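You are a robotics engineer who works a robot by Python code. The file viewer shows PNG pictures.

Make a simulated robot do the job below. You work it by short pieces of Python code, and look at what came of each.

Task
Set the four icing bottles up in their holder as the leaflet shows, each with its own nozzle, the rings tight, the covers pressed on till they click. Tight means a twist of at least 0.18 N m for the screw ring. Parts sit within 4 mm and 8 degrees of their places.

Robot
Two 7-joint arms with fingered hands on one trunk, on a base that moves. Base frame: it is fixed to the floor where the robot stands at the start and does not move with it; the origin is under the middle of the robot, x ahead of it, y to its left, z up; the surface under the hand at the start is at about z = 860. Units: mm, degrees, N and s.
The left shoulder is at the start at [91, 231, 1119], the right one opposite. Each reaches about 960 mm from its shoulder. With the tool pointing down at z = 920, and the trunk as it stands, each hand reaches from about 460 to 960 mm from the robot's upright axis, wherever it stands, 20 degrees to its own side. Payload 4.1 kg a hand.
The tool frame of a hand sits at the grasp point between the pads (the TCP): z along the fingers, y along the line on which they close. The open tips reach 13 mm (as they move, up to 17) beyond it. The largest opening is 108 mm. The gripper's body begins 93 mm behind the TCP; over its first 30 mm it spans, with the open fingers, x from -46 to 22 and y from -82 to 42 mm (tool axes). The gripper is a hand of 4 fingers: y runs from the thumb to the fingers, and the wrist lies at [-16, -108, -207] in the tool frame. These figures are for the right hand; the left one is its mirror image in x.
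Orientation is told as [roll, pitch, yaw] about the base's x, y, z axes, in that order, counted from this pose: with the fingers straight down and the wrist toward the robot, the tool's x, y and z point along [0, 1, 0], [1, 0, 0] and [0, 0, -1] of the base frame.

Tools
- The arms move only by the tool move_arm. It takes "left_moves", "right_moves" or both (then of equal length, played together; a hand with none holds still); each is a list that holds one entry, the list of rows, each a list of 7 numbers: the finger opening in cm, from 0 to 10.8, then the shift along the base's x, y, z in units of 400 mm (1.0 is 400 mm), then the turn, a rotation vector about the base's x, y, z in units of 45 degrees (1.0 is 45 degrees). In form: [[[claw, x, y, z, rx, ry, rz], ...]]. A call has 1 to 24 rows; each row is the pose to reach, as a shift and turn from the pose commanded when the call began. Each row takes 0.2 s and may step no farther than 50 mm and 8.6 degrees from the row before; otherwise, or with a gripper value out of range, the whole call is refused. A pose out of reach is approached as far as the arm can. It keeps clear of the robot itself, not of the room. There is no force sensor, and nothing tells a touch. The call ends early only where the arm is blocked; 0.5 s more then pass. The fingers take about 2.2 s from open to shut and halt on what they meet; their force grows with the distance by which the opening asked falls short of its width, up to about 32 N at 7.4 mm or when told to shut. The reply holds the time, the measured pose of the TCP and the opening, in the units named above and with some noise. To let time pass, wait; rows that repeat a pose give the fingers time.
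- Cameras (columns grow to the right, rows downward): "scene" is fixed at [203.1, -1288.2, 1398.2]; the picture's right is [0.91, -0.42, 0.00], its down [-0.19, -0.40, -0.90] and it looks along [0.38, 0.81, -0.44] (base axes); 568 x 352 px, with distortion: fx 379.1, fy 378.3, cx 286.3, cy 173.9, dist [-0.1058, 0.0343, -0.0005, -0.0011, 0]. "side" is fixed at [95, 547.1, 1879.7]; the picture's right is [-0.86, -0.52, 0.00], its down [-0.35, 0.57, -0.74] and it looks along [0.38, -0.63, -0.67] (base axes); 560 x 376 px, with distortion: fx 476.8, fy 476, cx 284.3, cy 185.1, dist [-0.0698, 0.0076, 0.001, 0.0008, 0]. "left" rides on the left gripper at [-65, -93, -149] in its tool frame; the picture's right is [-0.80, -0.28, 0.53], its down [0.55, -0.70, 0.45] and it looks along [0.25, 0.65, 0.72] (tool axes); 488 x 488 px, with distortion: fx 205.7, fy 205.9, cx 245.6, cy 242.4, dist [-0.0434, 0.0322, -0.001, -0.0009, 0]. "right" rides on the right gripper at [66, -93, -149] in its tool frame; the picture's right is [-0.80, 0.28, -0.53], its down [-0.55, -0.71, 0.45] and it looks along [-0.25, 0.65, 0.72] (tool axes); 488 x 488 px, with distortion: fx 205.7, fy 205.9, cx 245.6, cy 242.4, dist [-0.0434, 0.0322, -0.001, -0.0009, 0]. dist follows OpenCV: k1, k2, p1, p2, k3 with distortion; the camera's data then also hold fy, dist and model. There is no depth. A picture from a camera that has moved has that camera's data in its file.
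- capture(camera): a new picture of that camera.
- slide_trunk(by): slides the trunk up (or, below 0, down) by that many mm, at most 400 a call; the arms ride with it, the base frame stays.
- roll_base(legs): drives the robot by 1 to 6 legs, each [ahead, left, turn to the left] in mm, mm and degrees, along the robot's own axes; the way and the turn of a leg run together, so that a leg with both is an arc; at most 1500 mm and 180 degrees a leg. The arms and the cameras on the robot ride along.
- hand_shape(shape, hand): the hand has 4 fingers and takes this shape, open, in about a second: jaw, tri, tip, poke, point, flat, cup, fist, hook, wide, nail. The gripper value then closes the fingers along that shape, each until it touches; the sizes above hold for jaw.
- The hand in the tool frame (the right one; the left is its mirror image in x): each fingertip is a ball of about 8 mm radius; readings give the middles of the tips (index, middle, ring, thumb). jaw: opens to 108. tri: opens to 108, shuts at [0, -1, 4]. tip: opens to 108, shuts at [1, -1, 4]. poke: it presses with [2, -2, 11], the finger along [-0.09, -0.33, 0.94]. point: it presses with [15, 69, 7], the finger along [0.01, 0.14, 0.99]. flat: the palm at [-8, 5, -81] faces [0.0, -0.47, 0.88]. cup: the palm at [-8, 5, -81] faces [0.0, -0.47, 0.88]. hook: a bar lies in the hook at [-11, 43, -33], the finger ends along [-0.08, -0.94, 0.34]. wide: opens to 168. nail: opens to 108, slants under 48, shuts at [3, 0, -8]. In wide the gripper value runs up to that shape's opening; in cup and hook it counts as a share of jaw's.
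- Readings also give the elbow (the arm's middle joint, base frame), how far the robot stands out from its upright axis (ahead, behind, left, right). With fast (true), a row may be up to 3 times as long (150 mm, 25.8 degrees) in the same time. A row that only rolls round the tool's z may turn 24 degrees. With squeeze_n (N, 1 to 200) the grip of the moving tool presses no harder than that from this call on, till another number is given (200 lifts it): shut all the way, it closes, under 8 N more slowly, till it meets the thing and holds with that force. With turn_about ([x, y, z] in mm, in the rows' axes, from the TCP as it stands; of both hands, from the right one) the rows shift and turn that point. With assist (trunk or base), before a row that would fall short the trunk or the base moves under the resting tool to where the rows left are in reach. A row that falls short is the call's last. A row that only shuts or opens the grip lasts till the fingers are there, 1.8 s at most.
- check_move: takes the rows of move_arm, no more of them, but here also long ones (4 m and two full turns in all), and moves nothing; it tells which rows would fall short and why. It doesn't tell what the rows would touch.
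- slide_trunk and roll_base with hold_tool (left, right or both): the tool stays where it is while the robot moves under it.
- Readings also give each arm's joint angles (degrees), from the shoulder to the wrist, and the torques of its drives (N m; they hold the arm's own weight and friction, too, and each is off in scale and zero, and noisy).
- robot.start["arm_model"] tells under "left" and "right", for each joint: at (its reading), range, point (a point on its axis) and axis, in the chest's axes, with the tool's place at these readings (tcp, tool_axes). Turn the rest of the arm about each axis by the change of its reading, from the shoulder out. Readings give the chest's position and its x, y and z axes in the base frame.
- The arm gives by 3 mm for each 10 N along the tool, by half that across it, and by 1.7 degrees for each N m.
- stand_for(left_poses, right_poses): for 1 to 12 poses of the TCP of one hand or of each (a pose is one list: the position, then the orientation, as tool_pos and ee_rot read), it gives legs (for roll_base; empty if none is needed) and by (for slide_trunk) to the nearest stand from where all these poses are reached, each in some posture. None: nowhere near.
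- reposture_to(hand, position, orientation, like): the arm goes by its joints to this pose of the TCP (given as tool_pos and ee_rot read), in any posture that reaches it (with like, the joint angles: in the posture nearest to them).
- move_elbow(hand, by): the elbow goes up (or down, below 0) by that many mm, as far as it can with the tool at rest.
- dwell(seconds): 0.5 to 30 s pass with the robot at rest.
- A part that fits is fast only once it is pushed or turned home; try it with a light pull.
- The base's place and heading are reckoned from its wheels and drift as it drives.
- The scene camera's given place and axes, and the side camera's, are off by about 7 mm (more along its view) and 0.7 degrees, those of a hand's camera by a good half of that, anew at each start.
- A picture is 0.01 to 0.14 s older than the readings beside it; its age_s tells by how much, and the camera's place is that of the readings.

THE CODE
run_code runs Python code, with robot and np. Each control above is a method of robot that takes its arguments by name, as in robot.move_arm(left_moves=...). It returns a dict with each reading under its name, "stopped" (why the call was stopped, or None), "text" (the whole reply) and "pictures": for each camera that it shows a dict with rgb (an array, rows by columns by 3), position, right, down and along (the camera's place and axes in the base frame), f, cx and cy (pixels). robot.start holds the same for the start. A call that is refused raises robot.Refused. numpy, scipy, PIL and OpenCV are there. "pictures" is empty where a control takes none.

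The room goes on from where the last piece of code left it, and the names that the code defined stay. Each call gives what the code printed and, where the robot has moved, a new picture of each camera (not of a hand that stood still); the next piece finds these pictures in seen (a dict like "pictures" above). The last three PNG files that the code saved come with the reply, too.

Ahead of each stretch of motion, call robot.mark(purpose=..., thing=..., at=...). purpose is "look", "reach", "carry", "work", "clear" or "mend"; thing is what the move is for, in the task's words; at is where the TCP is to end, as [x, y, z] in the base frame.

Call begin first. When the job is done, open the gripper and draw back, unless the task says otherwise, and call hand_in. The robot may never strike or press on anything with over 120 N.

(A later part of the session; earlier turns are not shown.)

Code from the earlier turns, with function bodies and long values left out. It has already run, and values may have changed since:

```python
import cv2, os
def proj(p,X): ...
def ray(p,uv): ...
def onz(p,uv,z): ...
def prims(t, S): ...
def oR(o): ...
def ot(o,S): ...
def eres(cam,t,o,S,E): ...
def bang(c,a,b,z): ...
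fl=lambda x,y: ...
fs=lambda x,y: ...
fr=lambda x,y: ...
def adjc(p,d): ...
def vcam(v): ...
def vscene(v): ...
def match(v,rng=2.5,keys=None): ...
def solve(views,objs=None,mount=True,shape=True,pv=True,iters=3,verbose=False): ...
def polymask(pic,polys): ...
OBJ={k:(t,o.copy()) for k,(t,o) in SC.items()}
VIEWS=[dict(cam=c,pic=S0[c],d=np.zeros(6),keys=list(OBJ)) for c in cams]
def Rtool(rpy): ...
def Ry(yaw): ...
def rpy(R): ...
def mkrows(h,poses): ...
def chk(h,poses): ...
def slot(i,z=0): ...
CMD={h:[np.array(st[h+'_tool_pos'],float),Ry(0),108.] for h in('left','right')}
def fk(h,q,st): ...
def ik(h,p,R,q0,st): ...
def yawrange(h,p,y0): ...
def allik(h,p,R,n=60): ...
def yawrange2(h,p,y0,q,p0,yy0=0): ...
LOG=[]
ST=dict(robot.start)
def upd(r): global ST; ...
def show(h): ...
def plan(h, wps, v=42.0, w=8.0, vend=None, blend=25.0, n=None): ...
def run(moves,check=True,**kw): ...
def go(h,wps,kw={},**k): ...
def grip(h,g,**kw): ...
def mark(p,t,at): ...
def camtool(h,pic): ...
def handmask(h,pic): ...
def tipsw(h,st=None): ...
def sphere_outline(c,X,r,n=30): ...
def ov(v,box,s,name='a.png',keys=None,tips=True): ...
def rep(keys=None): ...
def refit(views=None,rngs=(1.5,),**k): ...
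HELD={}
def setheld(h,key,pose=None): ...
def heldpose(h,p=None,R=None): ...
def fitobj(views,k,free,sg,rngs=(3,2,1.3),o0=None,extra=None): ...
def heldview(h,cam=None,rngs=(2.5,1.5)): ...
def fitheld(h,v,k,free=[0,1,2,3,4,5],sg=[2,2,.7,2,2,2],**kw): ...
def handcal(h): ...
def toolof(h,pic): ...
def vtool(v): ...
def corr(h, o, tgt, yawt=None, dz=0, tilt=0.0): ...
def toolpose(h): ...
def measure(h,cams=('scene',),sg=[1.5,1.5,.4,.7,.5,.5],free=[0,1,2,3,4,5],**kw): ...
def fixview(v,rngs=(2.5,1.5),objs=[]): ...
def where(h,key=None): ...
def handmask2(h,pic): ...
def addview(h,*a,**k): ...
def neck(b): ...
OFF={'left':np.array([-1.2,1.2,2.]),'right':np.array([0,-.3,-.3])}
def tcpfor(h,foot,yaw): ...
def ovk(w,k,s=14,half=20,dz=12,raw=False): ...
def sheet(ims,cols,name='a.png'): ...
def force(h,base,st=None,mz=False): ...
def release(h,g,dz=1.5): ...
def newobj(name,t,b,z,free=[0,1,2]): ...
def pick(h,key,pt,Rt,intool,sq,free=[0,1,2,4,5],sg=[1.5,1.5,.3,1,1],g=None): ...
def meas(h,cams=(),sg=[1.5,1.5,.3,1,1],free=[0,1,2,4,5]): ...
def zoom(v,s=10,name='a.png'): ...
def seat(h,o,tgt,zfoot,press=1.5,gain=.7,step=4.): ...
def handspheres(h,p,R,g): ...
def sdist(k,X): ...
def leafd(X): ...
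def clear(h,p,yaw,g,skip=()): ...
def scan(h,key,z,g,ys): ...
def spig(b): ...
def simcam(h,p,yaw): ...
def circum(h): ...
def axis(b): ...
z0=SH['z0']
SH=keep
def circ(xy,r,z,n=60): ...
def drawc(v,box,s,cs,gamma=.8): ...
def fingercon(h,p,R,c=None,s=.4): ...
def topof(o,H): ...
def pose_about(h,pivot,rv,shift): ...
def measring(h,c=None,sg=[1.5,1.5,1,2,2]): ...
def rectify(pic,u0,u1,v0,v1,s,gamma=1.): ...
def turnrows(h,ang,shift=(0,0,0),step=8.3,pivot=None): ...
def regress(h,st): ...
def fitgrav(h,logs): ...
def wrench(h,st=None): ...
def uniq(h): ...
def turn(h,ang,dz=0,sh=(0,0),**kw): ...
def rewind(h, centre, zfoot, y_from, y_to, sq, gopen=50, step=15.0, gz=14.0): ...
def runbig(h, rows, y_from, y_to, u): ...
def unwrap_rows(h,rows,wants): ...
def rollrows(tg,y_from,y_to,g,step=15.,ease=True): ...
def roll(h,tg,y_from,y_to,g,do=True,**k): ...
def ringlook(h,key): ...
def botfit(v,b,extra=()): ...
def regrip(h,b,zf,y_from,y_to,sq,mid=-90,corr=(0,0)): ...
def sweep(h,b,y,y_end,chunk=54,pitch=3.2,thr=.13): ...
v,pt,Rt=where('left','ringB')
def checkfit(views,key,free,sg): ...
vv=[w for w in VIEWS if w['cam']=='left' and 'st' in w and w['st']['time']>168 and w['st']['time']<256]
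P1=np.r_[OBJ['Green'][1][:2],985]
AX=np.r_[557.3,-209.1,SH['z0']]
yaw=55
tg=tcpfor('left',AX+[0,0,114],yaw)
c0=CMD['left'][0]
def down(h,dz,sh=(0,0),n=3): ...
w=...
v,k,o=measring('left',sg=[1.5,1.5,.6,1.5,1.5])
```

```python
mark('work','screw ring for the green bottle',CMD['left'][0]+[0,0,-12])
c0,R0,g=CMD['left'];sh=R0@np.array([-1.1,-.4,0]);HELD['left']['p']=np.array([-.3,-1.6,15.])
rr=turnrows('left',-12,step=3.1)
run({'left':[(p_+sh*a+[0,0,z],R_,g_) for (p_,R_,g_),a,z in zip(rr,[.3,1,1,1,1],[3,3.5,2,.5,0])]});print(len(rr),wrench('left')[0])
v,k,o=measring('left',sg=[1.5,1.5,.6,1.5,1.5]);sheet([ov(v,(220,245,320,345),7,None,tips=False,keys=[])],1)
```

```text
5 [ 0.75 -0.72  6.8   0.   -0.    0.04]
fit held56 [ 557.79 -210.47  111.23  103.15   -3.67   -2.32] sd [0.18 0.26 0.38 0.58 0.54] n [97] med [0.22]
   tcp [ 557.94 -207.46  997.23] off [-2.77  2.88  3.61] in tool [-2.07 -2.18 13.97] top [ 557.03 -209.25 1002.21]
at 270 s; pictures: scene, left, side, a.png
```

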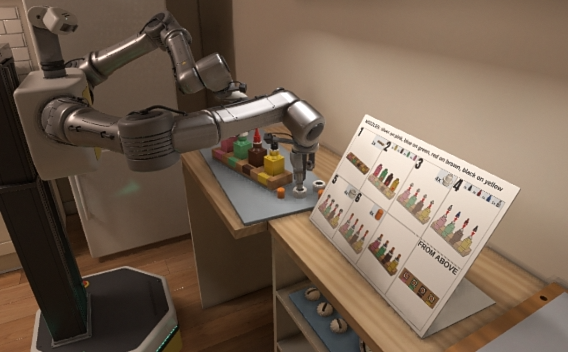

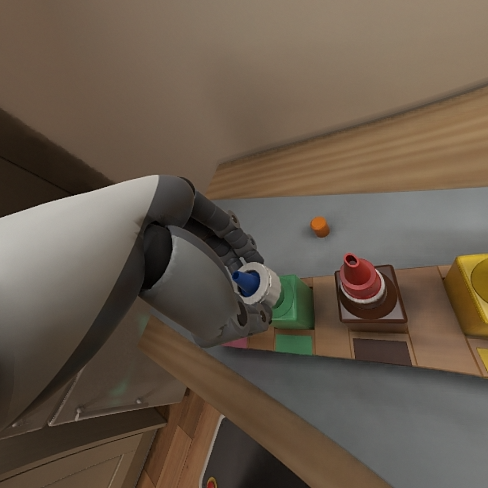

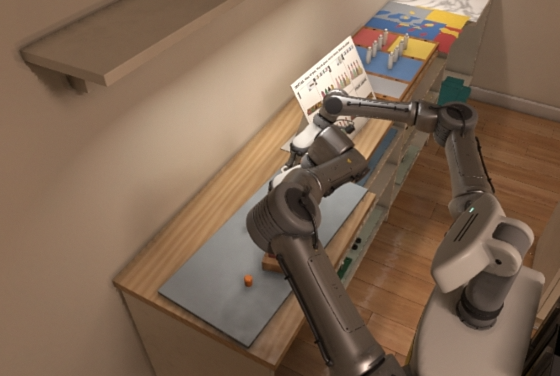

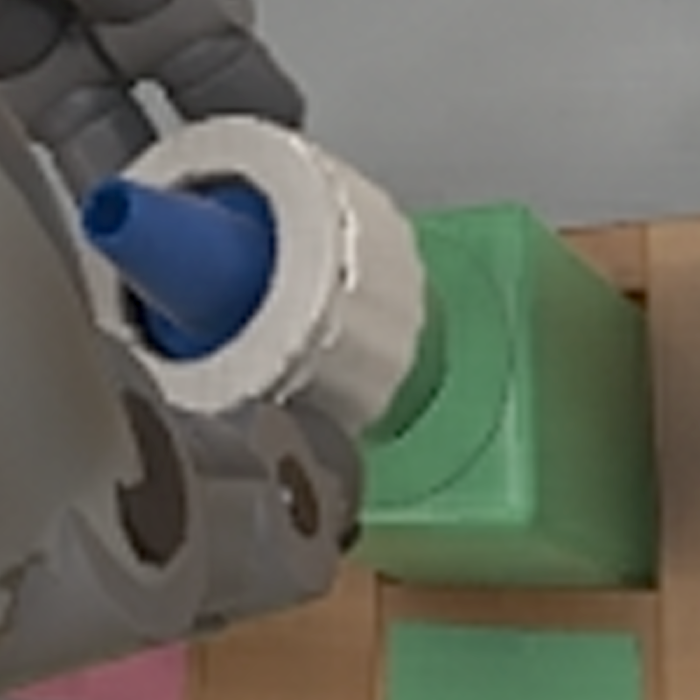

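```python
mark('mend','screw ring for the green bottle',CMD['left'][0]+[1,-1,5])
c0,R0,g=CMD['left'];sh=R0@np.array([-.8,-.3,0]);piv=topof(o,19)
run({'left':[pose_about('left',piv,np.array([2.2,1.6,0])*u,sh*u+[0,0,z])+(0,) for u,z in((0,4),(.8,5),(1,5))]},check=False);print(wrench('left')[0])
v,k,o=measring('left',sg=[1.5,1.5,.6,1.5,1.5]);sheet([ov(v,(220,245,320,345),7,None,tips=False,keys=[])],1)
c=vcam(v)
```

```text
[ 0.36  0.04 -0.08 -0.   -0.   -0.02]
fit held57 [ 557.72 -210.53  113.34  102.95    0.97    0.33] sd [0.18 0.28 0.38 0.56 0.53] n [100] med [0.23]
   tcp [ 558.67 -208.14  999.6 ] off [-2.18  2.74  0.99] in tool [-1.8  -2.41 14.14] top [ 557.84 -210.85 1004.37]
at 272 s; pictures: scene, side, a.png
```

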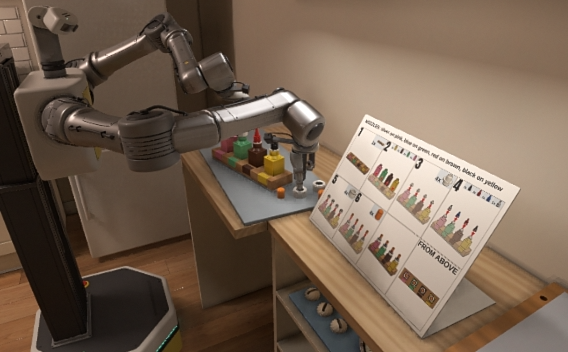

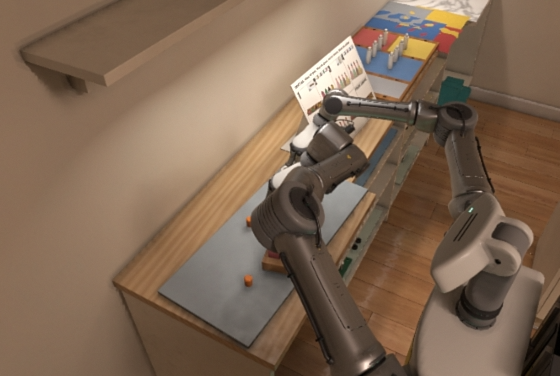

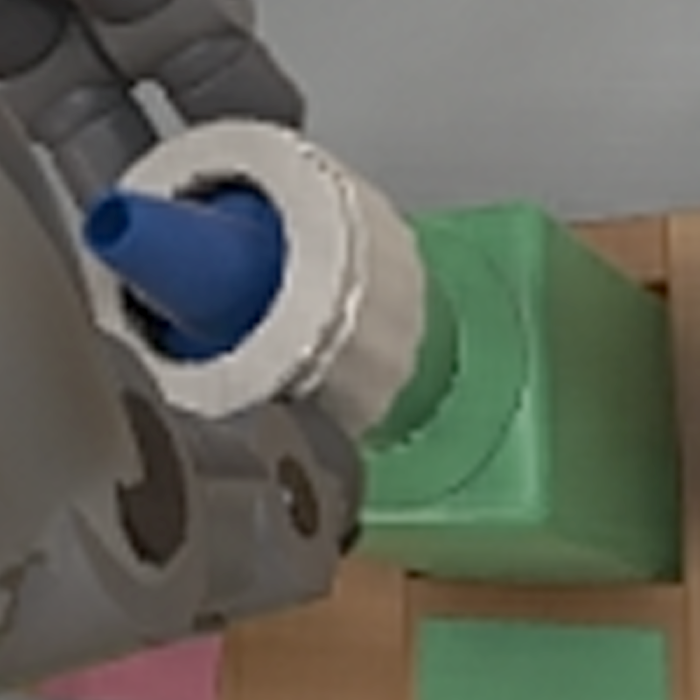

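```python
print('tip',[onz(c,np.array([108,222])/7+[220,245],z0+z)[:2] for z in (149.2,150.3)])
for w_,uv in ((VIEWS[-2],(107,210)),(VIEWS[-3],(112,213)),(VIEWS[-4],(125,222))): print(onz(vcam(w_),np.array(uv)/7+[220,245],z0+149.7)[:2])
mark('carry','screw ring for the green bottle',CMD['left'][0]+[0,0,-9])
w=down('left',-5.5)
if w[2]<2: w=down('left',-4.5,n=2)
v,k,o=measring('left',sg=[1.5,1.5,.6,1.5,1.5]);sheet([ov(v,(220,245,320,345),7,None,tips=False,keys=[])],1)
```

```text
tip [array([ 557.63, -209.43]), array([ 557.46, -210.45])]
[ 556.93 -209.66]
[ 557.35 -209.79]
[ 557.02 -209.52]
down -5.5 pos [559.6, -208.0, 997.4] cmd [ 560.85 -210.87  993.11] W [ 0.05 -0.36  9.7   0.05]
fit held58 [ 558.45 -211.05  111.58  103.02   -1.38    0.23] sd [0.18 0.27 0.37 0.55 0.53] n [102] med [0.23]
   tcp [ 559.19 -208.55  997.34] off [-1.66  2.32  4.23] in tool [-1.94 -2.31 13.64] top [ 558.53 -210.59 1002.61]
at 273 s; pictures: scene, side, a.png
```

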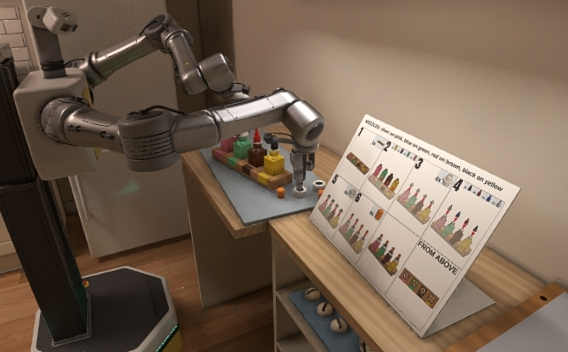

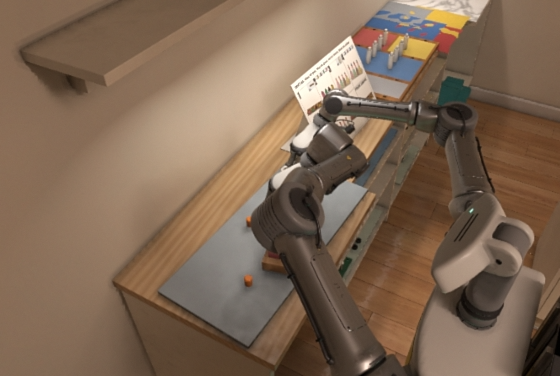

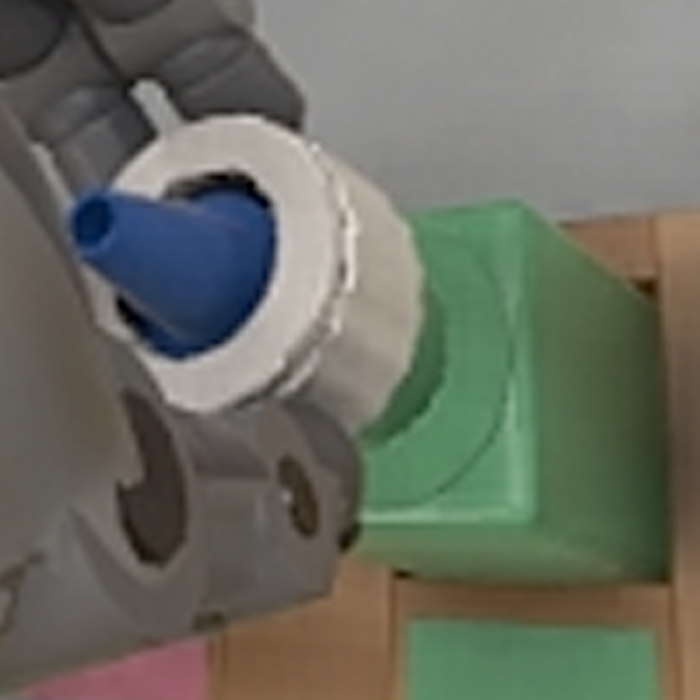

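```python
def circavg(h,n=6):
    T=np.mean([np.array(s[h+'_fingertips'])[[0,1,3],:2] for s in LOG[-n:]],0);A=2*(T[1:]-T[0]);b=(T[1:]**2).sum(1)-(T[0]**2).sum();return np.linalg.solve(A,b)
cc=circavg('left',5);print(cc)
mark('work','screw ring for the green bottle',CMD['left'][0]+[0,0,-10])
HELD['left']['p']=np.r_[cc,14.]
rr=turnrows('left',-14,step=2.);n=len(rr);print(n)
offs=[(-.3,0,3.6),(-1.1,0,3.6),(-1.1,0,2.6),(-1.1,.6,2.2),(-1.7,0,2),(-1.1,-.6,2),(-.6,0,2),(-1.1,0,1.8)]
run({'left':[(p_+of,R_,g_) for (p_,R_,g_),of in zip(rr,offs)]});print(wrench('left')[0])
v,k,o=measring('left',sg=[1.5,1.5,.6,1.5,1.5]);sheet([ov(v,(220,245,320,345),7,None,tips=False,keys=[])],1);p,R=vtool(v);print('by fingers',p+R@np.r_[cc,3.6])
```

```text
[-2.29 -1.37]
8
[ 0.28  0.03  3.76  0.01 -0.01  0.02]
fit held59 [ 556.81 -210.8   111.96   89.23   -0.28    0.66] sd [0.21 0.25 0.38 0.55 0.55] n [100] med [0.23]
   tcp [ 558.11 -208.65  998.05] off [-2.14  2.25  3.14] in tool [-1.92 -2.26 13.97] top [ 557.02 -210.71 1002.99]
by fingers [ 557.97 -211.15  994.33]
at 275 s; pictures: scene, left, side, a.png
```

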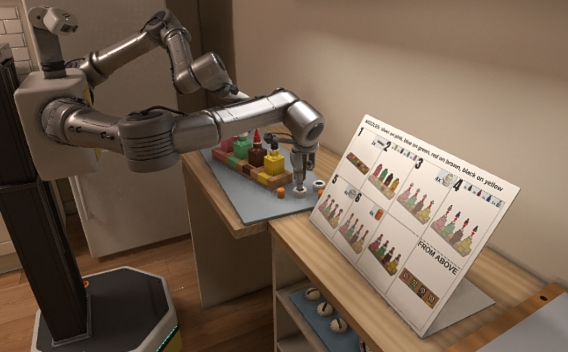

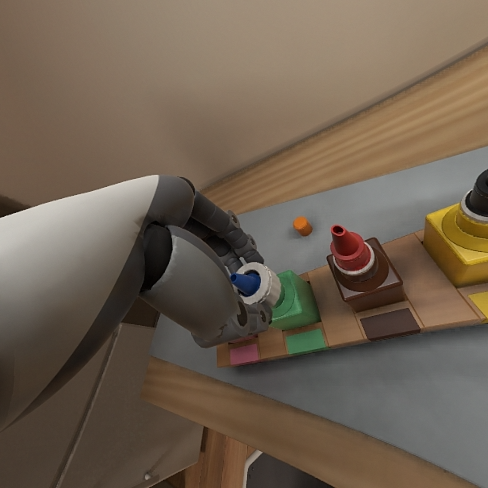

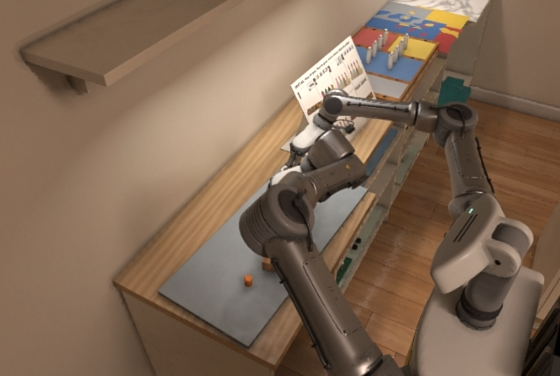

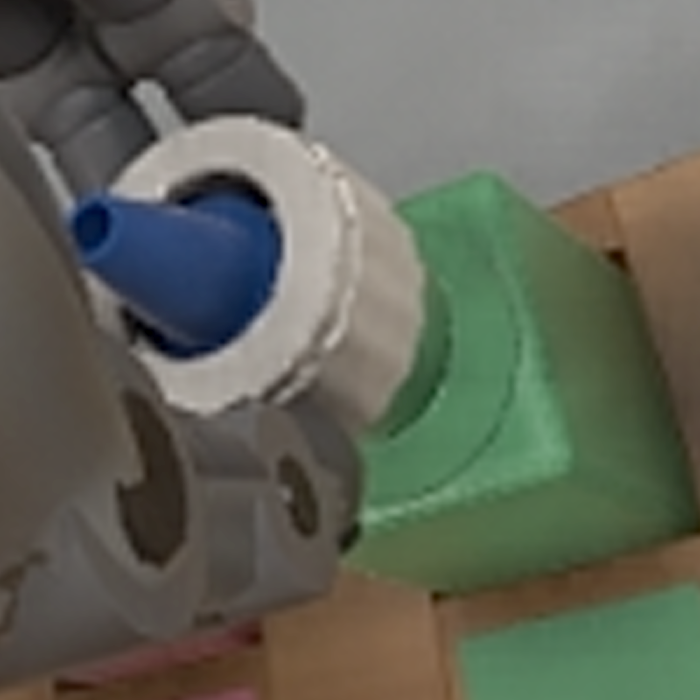

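```python
def rc(o,r,z,n=70): u=np.arange(n)*2*np.pi/n;return ot(o,SH)+np.c_[r*np.cos(u),r*np.sin(u),np.full(n,z)]@oR(o).T
xy=(557.2,-209.4)
cs=[(circ(xy,10.3,128),(0,255,0)),(circ(xy,3.6,149.6,24),(255,0,0)),(rc(o,10.8,19.9),(255,255,0)),(rc(o,18.4,0,100),(0,255,255))]
a=drawc(v,(225,255,290,320),12,cs,gamma=.6);b=drawc(v,(225,255,290,320),12,[],gamma=.6)
sheet([a,b],2)
ws=[w_ for w_ in VIEWS if w_['cam']=='left' and 'st' in w_ and 145<w_['st']['time']<147][0];w2=[w_ for w_ in VIEWS if w_['cam']=='left' and 'st' in w_ and 66<w_['st']['time']<67][0]
ims=[]
for w_,key in((ws,'ringA'),(w2,'ringB')):
    oo=OBJ[key][1];u=proj(vcam(w_),ot(oo,SH)+[0,0,12]).round();bx=(u[0]-26,u[1]-26,u[0]+26,u[1]+26)
    ims+=[drawc(w_,bx,12,[(rc(oo,10.8,19.9),(255,255,0)),(rc(oo,18.4,0,100),(0,255,255)),(rc(oo,18.4,19.9,100),(255,0,0))],gamma=.6),drawc(w_,bx,12,[],gamma=.6)]
sheet(ims,2,'b.png')
```

```text
at 275 s; pictures: a.png, b.png
```

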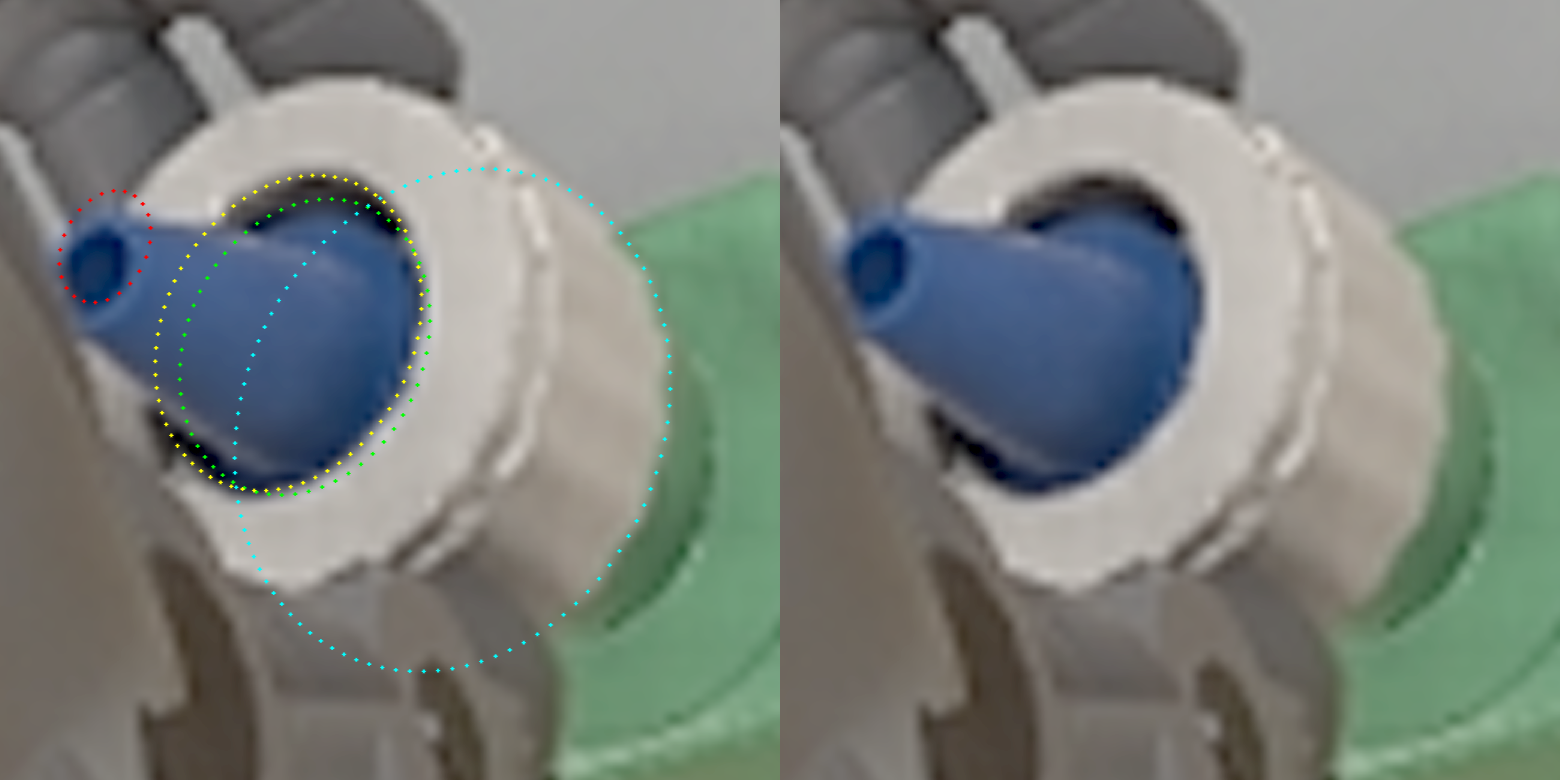

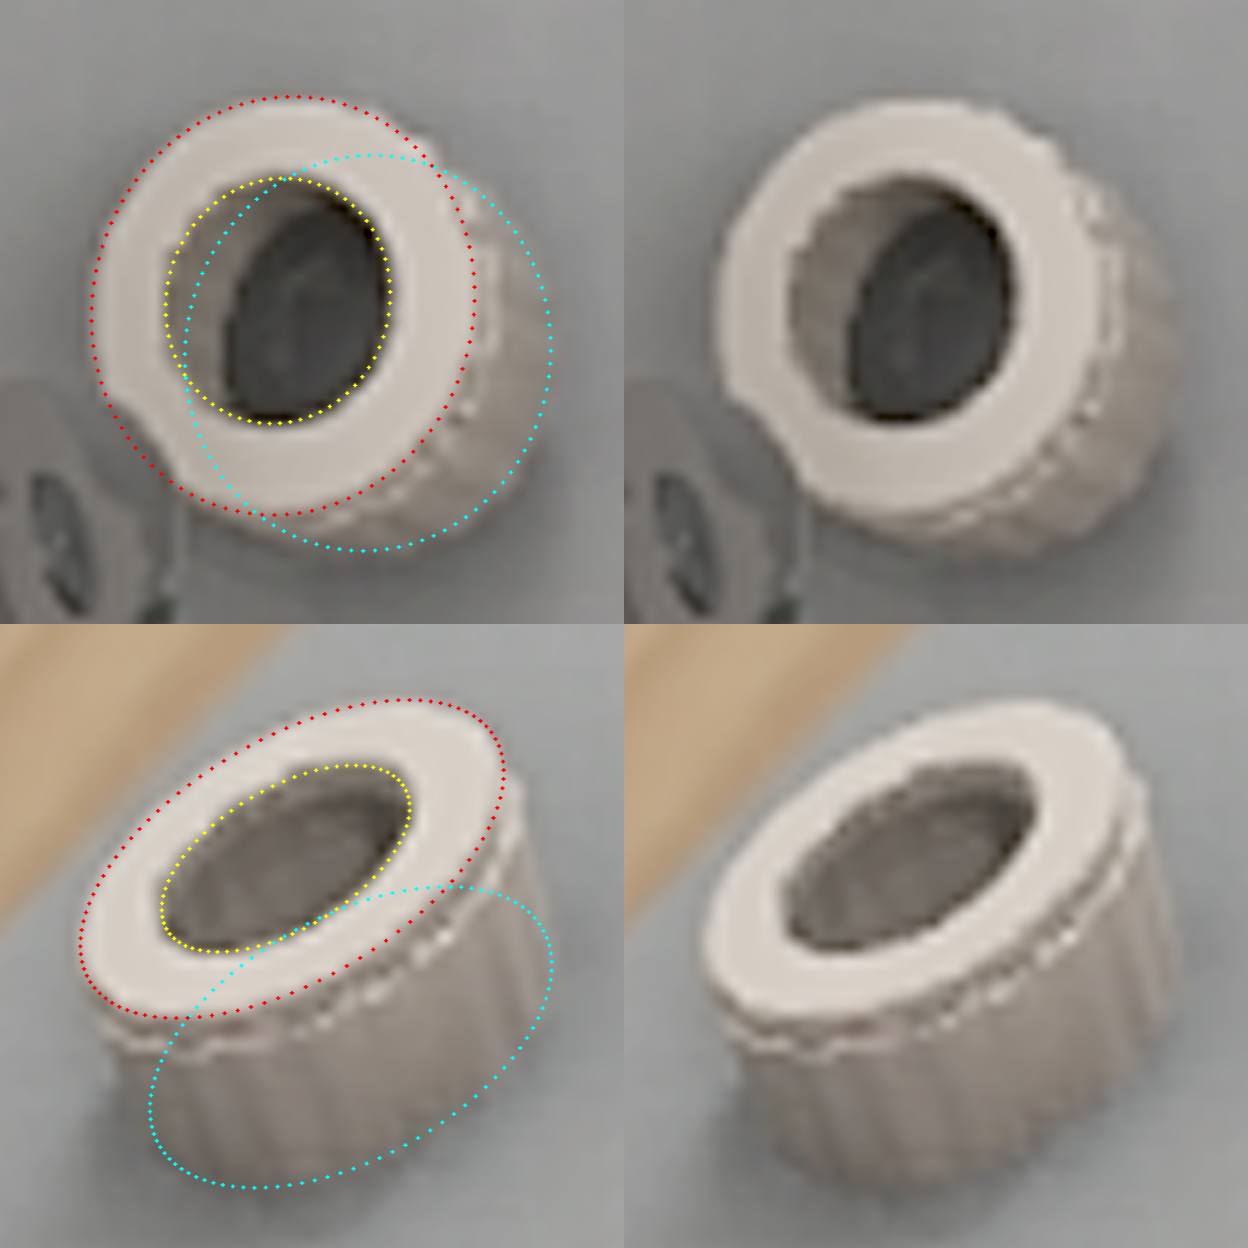

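```python
import inspect
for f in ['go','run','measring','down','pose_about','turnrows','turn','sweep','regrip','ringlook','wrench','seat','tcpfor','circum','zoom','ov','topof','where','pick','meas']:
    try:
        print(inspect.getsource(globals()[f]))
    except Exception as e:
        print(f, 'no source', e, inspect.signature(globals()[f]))
print(CMD['left'], HELD['left'])
print(wrench('left'))
```

```text
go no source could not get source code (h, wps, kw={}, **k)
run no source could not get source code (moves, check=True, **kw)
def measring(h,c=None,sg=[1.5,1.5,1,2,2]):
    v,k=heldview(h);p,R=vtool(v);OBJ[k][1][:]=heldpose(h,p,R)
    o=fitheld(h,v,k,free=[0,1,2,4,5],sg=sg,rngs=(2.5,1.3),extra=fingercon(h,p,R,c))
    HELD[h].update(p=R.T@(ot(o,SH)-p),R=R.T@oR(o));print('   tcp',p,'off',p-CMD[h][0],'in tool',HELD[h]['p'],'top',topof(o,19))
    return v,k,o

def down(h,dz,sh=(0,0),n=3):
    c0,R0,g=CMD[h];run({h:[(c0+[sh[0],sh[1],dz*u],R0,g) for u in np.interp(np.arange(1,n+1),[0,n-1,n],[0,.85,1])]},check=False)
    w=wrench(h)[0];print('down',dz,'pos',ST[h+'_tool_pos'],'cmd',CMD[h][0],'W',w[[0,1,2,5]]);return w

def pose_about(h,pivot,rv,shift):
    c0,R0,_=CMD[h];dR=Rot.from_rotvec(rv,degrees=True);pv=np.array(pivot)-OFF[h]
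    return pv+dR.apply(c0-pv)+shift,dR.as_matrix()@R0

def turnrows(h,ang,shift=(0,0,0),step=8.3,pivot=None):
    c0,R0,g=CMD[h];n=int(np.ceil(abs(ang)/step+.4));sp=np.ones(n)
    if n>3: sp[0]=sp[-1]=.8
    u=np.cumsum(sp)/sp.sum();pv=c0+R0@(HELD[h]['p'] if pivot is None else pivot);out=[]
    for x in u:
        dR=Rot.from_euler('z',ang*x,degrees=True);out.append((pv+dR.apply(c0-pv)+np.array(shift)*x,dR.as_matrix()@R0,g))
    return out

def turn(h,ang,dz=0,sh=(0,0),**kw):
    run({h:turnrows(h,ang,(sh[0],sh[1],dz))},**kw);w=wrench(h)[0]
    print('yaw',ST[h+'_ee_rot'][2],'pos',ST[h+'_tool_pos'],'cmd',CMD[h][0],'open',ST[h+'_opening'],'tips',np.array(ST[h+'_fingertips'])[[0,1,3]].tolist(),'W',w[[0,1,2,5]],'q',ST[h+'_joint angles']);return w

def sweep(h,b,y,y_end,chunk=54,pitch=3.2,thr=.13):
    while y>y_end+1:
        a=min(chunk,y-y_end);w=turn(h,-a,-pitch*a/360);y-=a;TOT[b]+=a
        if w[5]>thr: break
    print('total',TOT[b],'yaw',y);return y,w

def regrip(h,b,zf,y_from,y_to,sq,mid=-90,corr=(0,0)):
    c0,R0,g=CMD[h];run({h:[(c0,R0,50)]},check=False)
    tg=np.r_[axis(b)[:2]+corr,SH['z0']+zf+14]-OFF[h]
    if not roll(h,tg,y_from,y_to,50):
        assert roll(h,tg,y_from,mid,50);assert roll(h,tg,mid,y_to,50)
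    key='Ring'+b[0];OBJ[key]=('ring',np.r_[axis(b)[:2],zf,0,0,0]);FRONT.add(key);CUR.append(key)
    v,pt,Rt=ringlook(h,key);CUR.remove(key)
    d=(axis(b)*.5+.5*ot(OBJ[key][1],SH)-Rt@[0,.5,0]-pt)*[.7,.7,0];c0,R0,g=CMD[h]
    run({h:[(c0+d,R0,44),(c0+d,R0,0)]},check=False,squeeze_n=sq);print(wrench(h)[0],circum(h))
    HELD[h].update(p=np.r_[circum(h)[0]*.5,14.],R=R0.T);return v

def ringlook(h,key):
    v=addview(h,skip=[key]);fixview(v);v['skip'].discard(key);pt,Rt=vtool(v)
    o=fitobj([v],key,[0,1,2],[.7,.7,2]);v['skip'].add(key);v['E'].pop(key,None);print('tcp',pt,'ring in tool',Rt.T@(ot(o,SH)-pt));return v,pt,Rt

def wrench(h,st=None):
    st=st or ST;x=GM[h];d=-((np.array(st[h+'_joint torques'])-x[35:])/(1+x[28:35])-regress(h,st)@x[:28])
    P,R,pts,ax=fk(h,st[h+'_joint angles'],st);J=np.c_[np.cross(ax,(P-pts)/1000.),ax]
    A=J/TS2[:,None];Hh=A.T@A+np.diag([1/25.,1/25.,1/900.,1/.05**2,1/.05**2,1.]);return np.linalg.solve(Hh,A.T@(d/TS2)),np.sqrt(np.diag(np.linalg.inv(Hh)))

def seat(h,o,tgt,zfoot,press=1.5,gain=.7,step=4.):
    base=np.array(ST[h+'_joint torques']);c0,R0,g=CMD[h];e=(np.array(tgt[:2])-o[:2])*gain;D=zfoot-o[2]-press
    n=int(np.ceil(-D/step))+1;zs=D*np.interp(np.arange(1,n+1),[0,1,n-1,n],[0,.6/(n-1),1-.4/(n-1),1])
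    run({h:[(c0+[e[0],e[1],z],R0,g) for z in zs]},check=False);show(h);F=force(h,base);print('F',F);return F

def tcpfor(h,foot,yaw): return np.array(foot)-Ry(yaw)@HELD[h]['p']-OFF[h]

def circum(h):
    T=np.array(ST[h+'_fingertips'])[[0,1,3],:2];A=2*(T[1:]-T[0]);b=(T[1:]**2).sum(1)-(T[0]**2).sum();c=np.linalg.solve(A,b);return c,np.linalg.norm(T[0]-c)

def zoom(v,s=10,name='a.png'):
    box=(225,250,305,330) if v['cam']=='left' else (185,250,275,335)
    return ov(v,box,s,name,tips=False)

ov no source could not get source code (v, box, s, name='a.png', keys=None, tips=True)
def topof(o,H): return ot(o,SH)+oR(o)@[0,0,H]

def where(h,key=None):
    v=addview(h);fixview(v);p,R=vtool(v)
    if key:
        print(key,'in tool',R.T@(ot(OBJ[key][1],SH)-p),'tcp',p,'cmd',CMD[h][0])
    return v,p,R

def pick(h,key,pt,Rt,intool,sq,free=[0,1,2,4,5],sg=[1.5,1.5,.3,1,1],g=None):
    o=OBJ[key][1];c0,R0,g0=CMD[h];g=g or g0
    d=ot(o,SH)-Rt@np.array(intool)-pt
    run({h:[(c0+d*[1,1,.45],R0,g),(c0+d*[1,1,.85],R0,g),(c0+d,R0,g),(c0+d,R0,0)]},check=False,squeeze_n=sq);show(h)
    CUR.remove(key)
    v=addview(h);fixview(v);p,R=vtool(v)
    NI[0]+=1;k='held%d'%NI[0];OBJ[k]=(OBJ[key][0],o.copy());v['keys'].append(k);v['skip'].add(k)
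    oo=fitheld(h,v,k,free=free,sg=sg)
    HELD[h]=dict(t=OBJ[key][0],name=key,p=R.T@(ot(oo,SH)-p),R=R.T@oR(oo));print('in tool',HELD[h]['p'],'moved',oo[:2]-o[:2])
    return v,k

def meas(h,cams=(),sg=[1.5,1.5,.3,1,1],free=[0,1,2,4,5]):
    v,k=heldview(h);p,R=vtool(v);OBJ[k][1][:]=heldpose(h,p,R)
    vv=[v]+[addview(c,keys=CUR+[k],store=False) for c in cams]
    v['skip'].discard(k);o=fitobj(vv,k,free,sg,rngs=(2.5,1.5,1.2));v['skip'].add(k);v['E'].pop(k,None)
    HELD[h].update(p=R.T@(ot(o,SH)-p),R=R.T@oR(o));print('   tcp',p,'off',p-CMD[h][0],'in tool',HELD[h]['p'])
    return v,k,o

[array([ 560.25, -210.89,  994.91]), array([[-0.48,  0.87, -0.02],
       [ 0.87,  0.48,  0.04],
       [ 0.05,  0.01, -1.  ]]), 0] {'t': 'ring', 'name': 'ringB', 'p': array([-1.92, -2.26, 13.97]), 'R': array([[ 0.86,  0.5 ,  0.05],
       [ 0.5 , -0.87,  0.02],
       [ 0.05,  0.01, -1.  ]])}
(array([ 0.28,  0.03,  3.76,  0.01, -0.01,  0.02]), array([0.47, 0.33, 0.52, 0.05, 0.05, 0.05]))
at 275 s; pictures: none, as the robot has not moved
```

```python
from PIL import Image
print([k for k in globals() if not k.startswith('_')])
r=robot.capture(camera='left'); im=r['pictures']['left']['rgb']
Image.fromarray(im).resize((976,976),Image.BICUBIC).save('a.png')
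Image.fromarray(im[240:340,215:315]).resize((1000,1000),Image.BICUBIC).save('b.png')
r=robot.capture(camera='side'); im=r['pictures']['side']['rgb']
Image.fromarray(im).resize((1120,752),Image.BICUBIC).save('c.png')
print(r['text'])
```

```text
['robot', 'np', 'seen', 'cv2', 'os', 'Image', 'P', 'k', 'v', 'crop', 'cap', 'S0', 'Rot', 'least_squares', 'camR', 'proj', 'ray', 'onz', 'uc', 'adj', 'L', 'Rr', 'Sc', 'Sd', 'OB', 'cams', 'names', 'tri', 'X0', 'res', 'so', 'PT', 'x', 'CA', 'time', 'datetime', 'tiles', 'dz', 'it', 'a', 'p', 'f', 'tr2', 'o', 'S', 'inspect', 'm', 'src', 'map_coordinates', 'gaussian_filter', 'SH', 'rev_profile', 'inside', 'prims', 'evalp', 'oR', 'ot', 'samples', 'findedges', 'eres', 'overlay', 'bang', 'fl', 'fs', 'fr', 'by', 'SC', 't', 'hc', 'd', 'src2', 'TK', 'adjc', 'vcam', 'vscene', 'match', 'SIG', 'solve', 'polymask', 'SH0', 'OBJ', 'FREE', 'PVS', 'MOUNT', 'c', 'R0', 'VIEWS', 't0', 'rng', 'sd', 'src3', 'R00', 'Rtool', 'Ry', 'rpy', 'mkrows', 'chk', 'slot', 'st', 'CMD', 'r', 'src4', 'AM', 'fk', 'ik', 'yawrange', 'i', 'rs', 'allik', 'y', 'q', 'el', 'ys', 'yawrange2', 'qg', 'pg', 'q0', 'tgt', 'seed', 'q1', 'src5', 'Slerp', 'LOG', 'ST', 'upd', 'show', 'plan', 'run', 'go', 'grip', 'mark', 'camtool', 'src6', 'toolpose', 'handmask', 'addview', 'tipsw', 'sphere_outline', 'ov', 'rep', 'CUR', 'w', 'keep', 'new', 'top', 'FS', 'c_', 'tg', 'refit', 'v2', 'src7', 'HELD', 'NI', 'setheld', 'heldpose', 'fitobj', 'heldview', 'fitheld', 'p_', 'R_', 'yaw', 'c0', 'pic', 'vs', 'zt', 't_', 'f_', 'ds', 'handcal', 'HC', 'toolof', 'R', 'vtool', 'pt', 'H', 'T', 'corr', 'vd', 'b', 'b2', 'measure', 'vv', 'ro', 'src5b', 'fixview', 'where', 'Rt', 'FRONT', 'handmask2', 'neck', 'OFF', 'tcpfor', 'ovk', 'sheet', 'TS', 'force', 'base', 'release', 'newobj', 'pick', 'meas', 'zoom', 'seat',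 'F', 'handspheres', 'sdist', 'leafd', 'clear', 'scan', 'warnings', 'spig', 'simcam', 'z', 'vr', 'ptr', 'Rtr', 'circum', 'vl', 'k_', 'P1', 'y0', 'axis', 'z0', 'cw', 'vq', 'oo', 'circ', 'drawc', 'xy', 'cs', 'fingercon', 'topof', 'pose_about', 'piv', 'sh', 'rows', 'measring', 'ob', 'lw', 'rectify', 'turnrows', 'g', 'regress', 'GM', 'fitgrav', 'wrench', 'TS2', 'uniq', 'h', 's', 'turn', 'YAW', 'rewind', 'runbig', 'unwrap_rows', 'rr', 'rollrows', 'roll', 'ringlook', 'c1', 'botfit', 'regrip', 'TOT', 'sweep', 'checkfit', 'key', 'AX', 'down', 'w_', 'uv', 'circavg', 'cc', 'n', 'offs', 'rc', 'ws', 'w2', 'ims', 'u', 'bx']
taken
at 275 s; pictures: a.png, b.png, c.png
```

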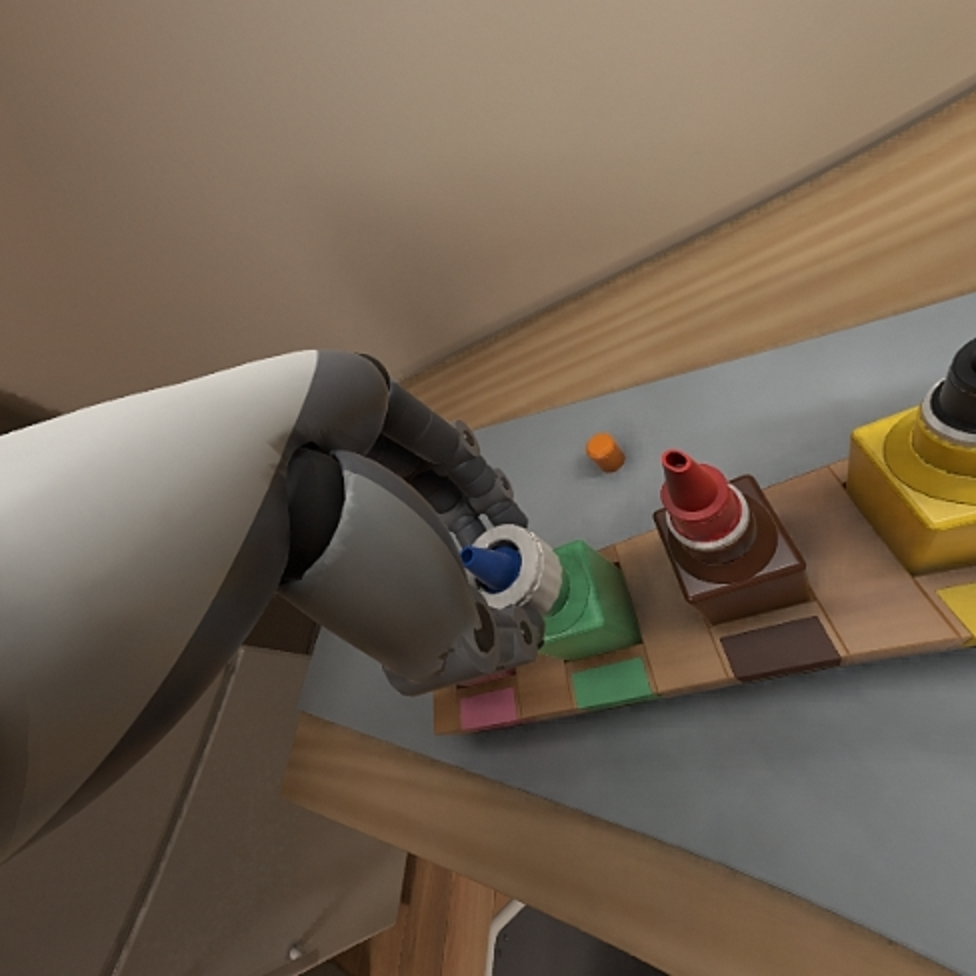

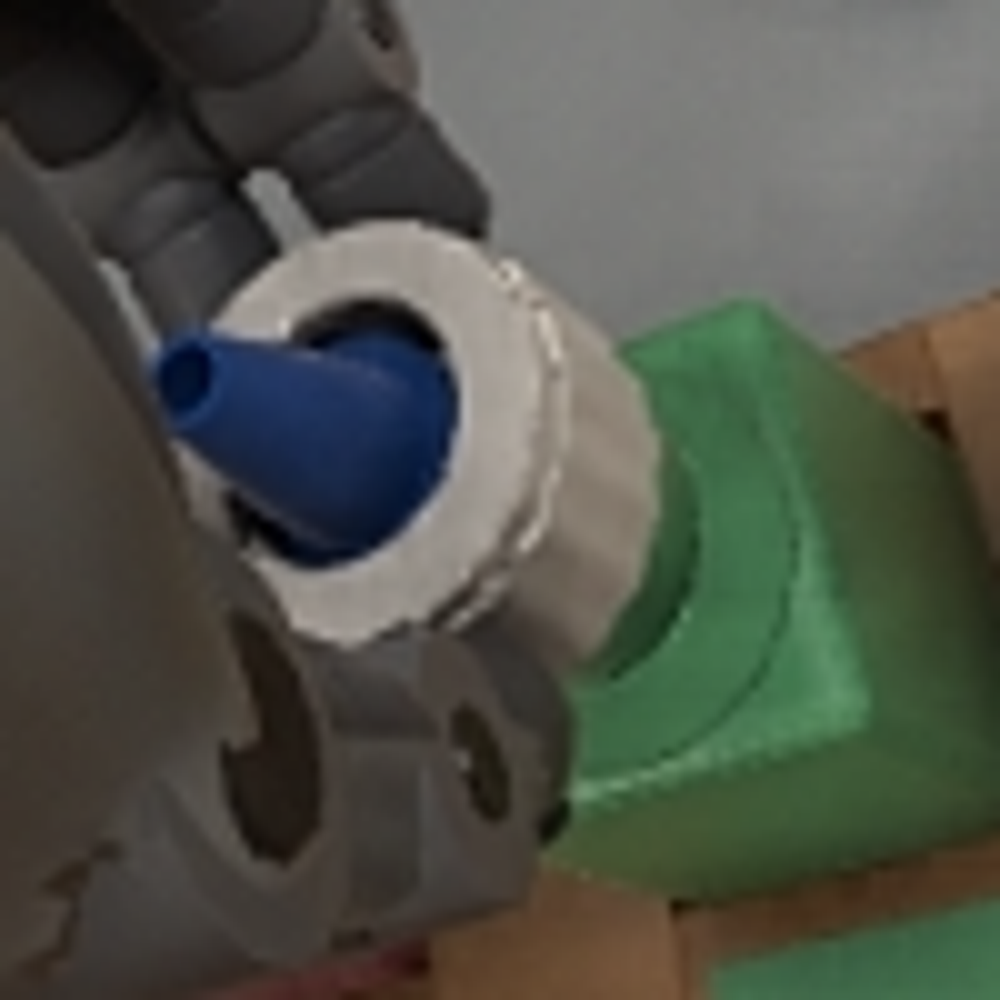

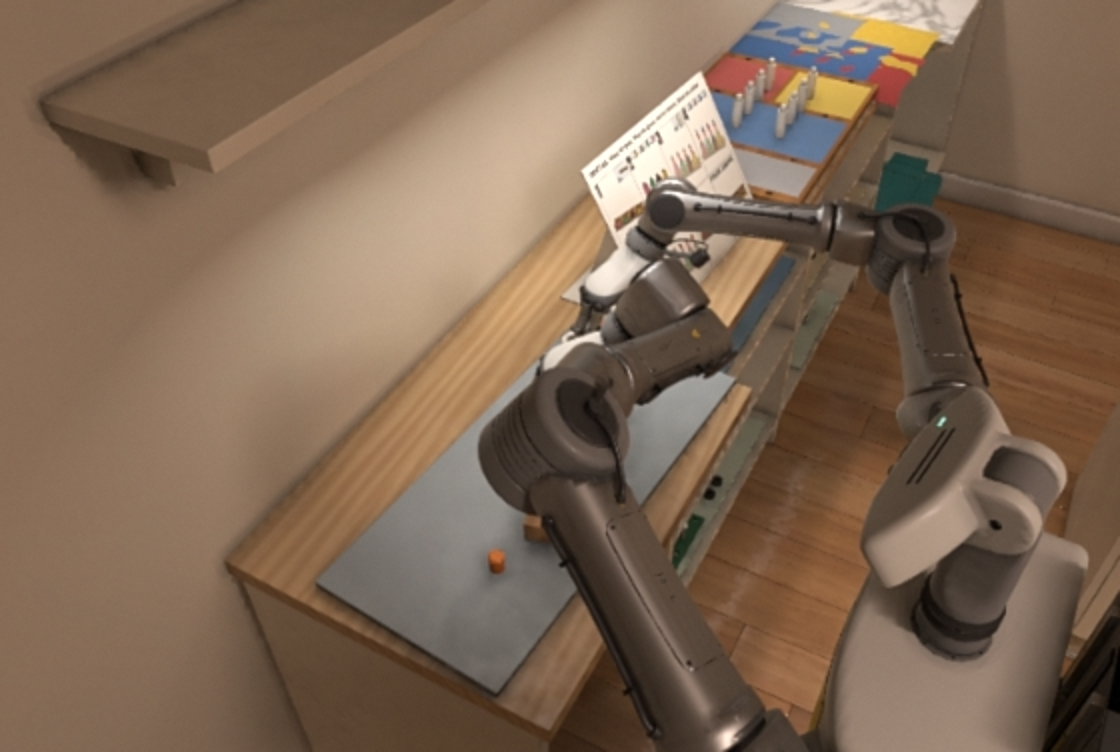

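```python
def avgcap(cam,n=8):
    A=[];
    for i in range(n):
        r=robot.capture(camera=cam);A.append(r['pictures'][cam]['rgb'].astype(float))
    return np.mean(A,0),r['pictures'][cam]
im,pic=avgcap('left',6)
def enh(im,box,s,gam=.55):
    c=im[box[1]:box[3],box[0]:box[2]]/255.
    c=cv2.resize(c**gam,None,fx=s,fy=s,interpolation=cv2.INTER_CUBIC);return (np.clip(c,0,1)*255).astype('uint8')
Image.fromarray(enh(im,(225,255,285,315),16)).save('a.png')
Image.fromarray(enh(im,(320,218,385,283),15)).save('b.png')
print({k:v for k,v in SH.items()})
print(prims('noz',SH) if True else '')
print(OBJ['NozG'],OBJ['NozB'])
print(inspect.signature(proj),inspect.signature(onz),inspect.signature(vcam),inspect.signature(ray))
```

```text
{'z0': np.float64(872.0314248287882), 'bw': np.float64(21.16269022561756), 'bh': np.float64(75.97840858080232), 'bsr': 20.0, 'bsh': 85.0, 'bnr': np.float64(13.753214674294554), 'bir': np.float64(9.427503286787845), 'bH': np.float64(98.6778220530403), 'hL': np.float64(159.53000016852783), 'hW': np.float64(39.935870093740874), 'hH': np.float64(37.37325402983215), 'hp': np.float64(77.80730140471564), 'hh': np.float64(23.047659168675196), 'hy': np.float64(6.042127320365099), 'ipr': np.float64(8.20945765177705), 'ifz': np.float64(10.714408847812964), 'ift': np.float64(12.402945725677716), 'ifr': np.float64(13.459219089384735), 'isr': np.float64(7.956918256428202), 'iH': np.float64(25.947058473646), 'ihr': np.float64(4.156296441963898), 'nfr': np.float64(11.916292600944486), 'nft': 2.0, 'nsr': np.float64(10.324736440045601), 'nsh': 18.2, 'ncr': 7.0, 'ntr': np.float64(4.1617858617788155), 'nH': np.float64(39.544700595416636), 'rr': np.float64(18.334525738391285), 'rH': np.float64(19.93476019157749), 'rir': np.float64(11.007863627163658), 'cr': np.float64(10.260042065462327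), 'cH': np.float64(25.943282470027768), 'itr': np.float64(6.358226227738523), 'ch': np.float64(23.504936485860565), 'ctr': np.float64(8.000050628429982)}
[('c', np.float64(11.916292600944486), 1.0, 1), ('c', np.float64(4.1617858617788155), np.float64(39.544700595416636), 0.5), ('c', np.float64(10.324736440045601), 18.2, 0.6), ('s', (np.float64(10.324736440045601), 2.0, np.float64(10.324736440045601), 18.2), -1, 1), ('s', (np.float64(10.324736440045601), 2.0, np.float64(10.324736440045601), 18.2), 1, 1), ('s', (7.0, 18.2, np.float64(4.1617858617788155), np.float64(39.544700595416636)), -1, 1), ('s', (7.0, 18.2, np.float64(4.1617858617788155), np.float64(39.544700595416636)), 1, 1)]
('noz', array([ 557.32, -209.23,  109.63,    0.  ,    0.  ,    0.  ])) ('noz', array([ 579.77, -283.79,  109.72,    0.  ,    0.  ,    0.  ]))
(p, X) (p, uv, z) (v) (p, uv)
at 275 s; pictures: a.png, b.png
```

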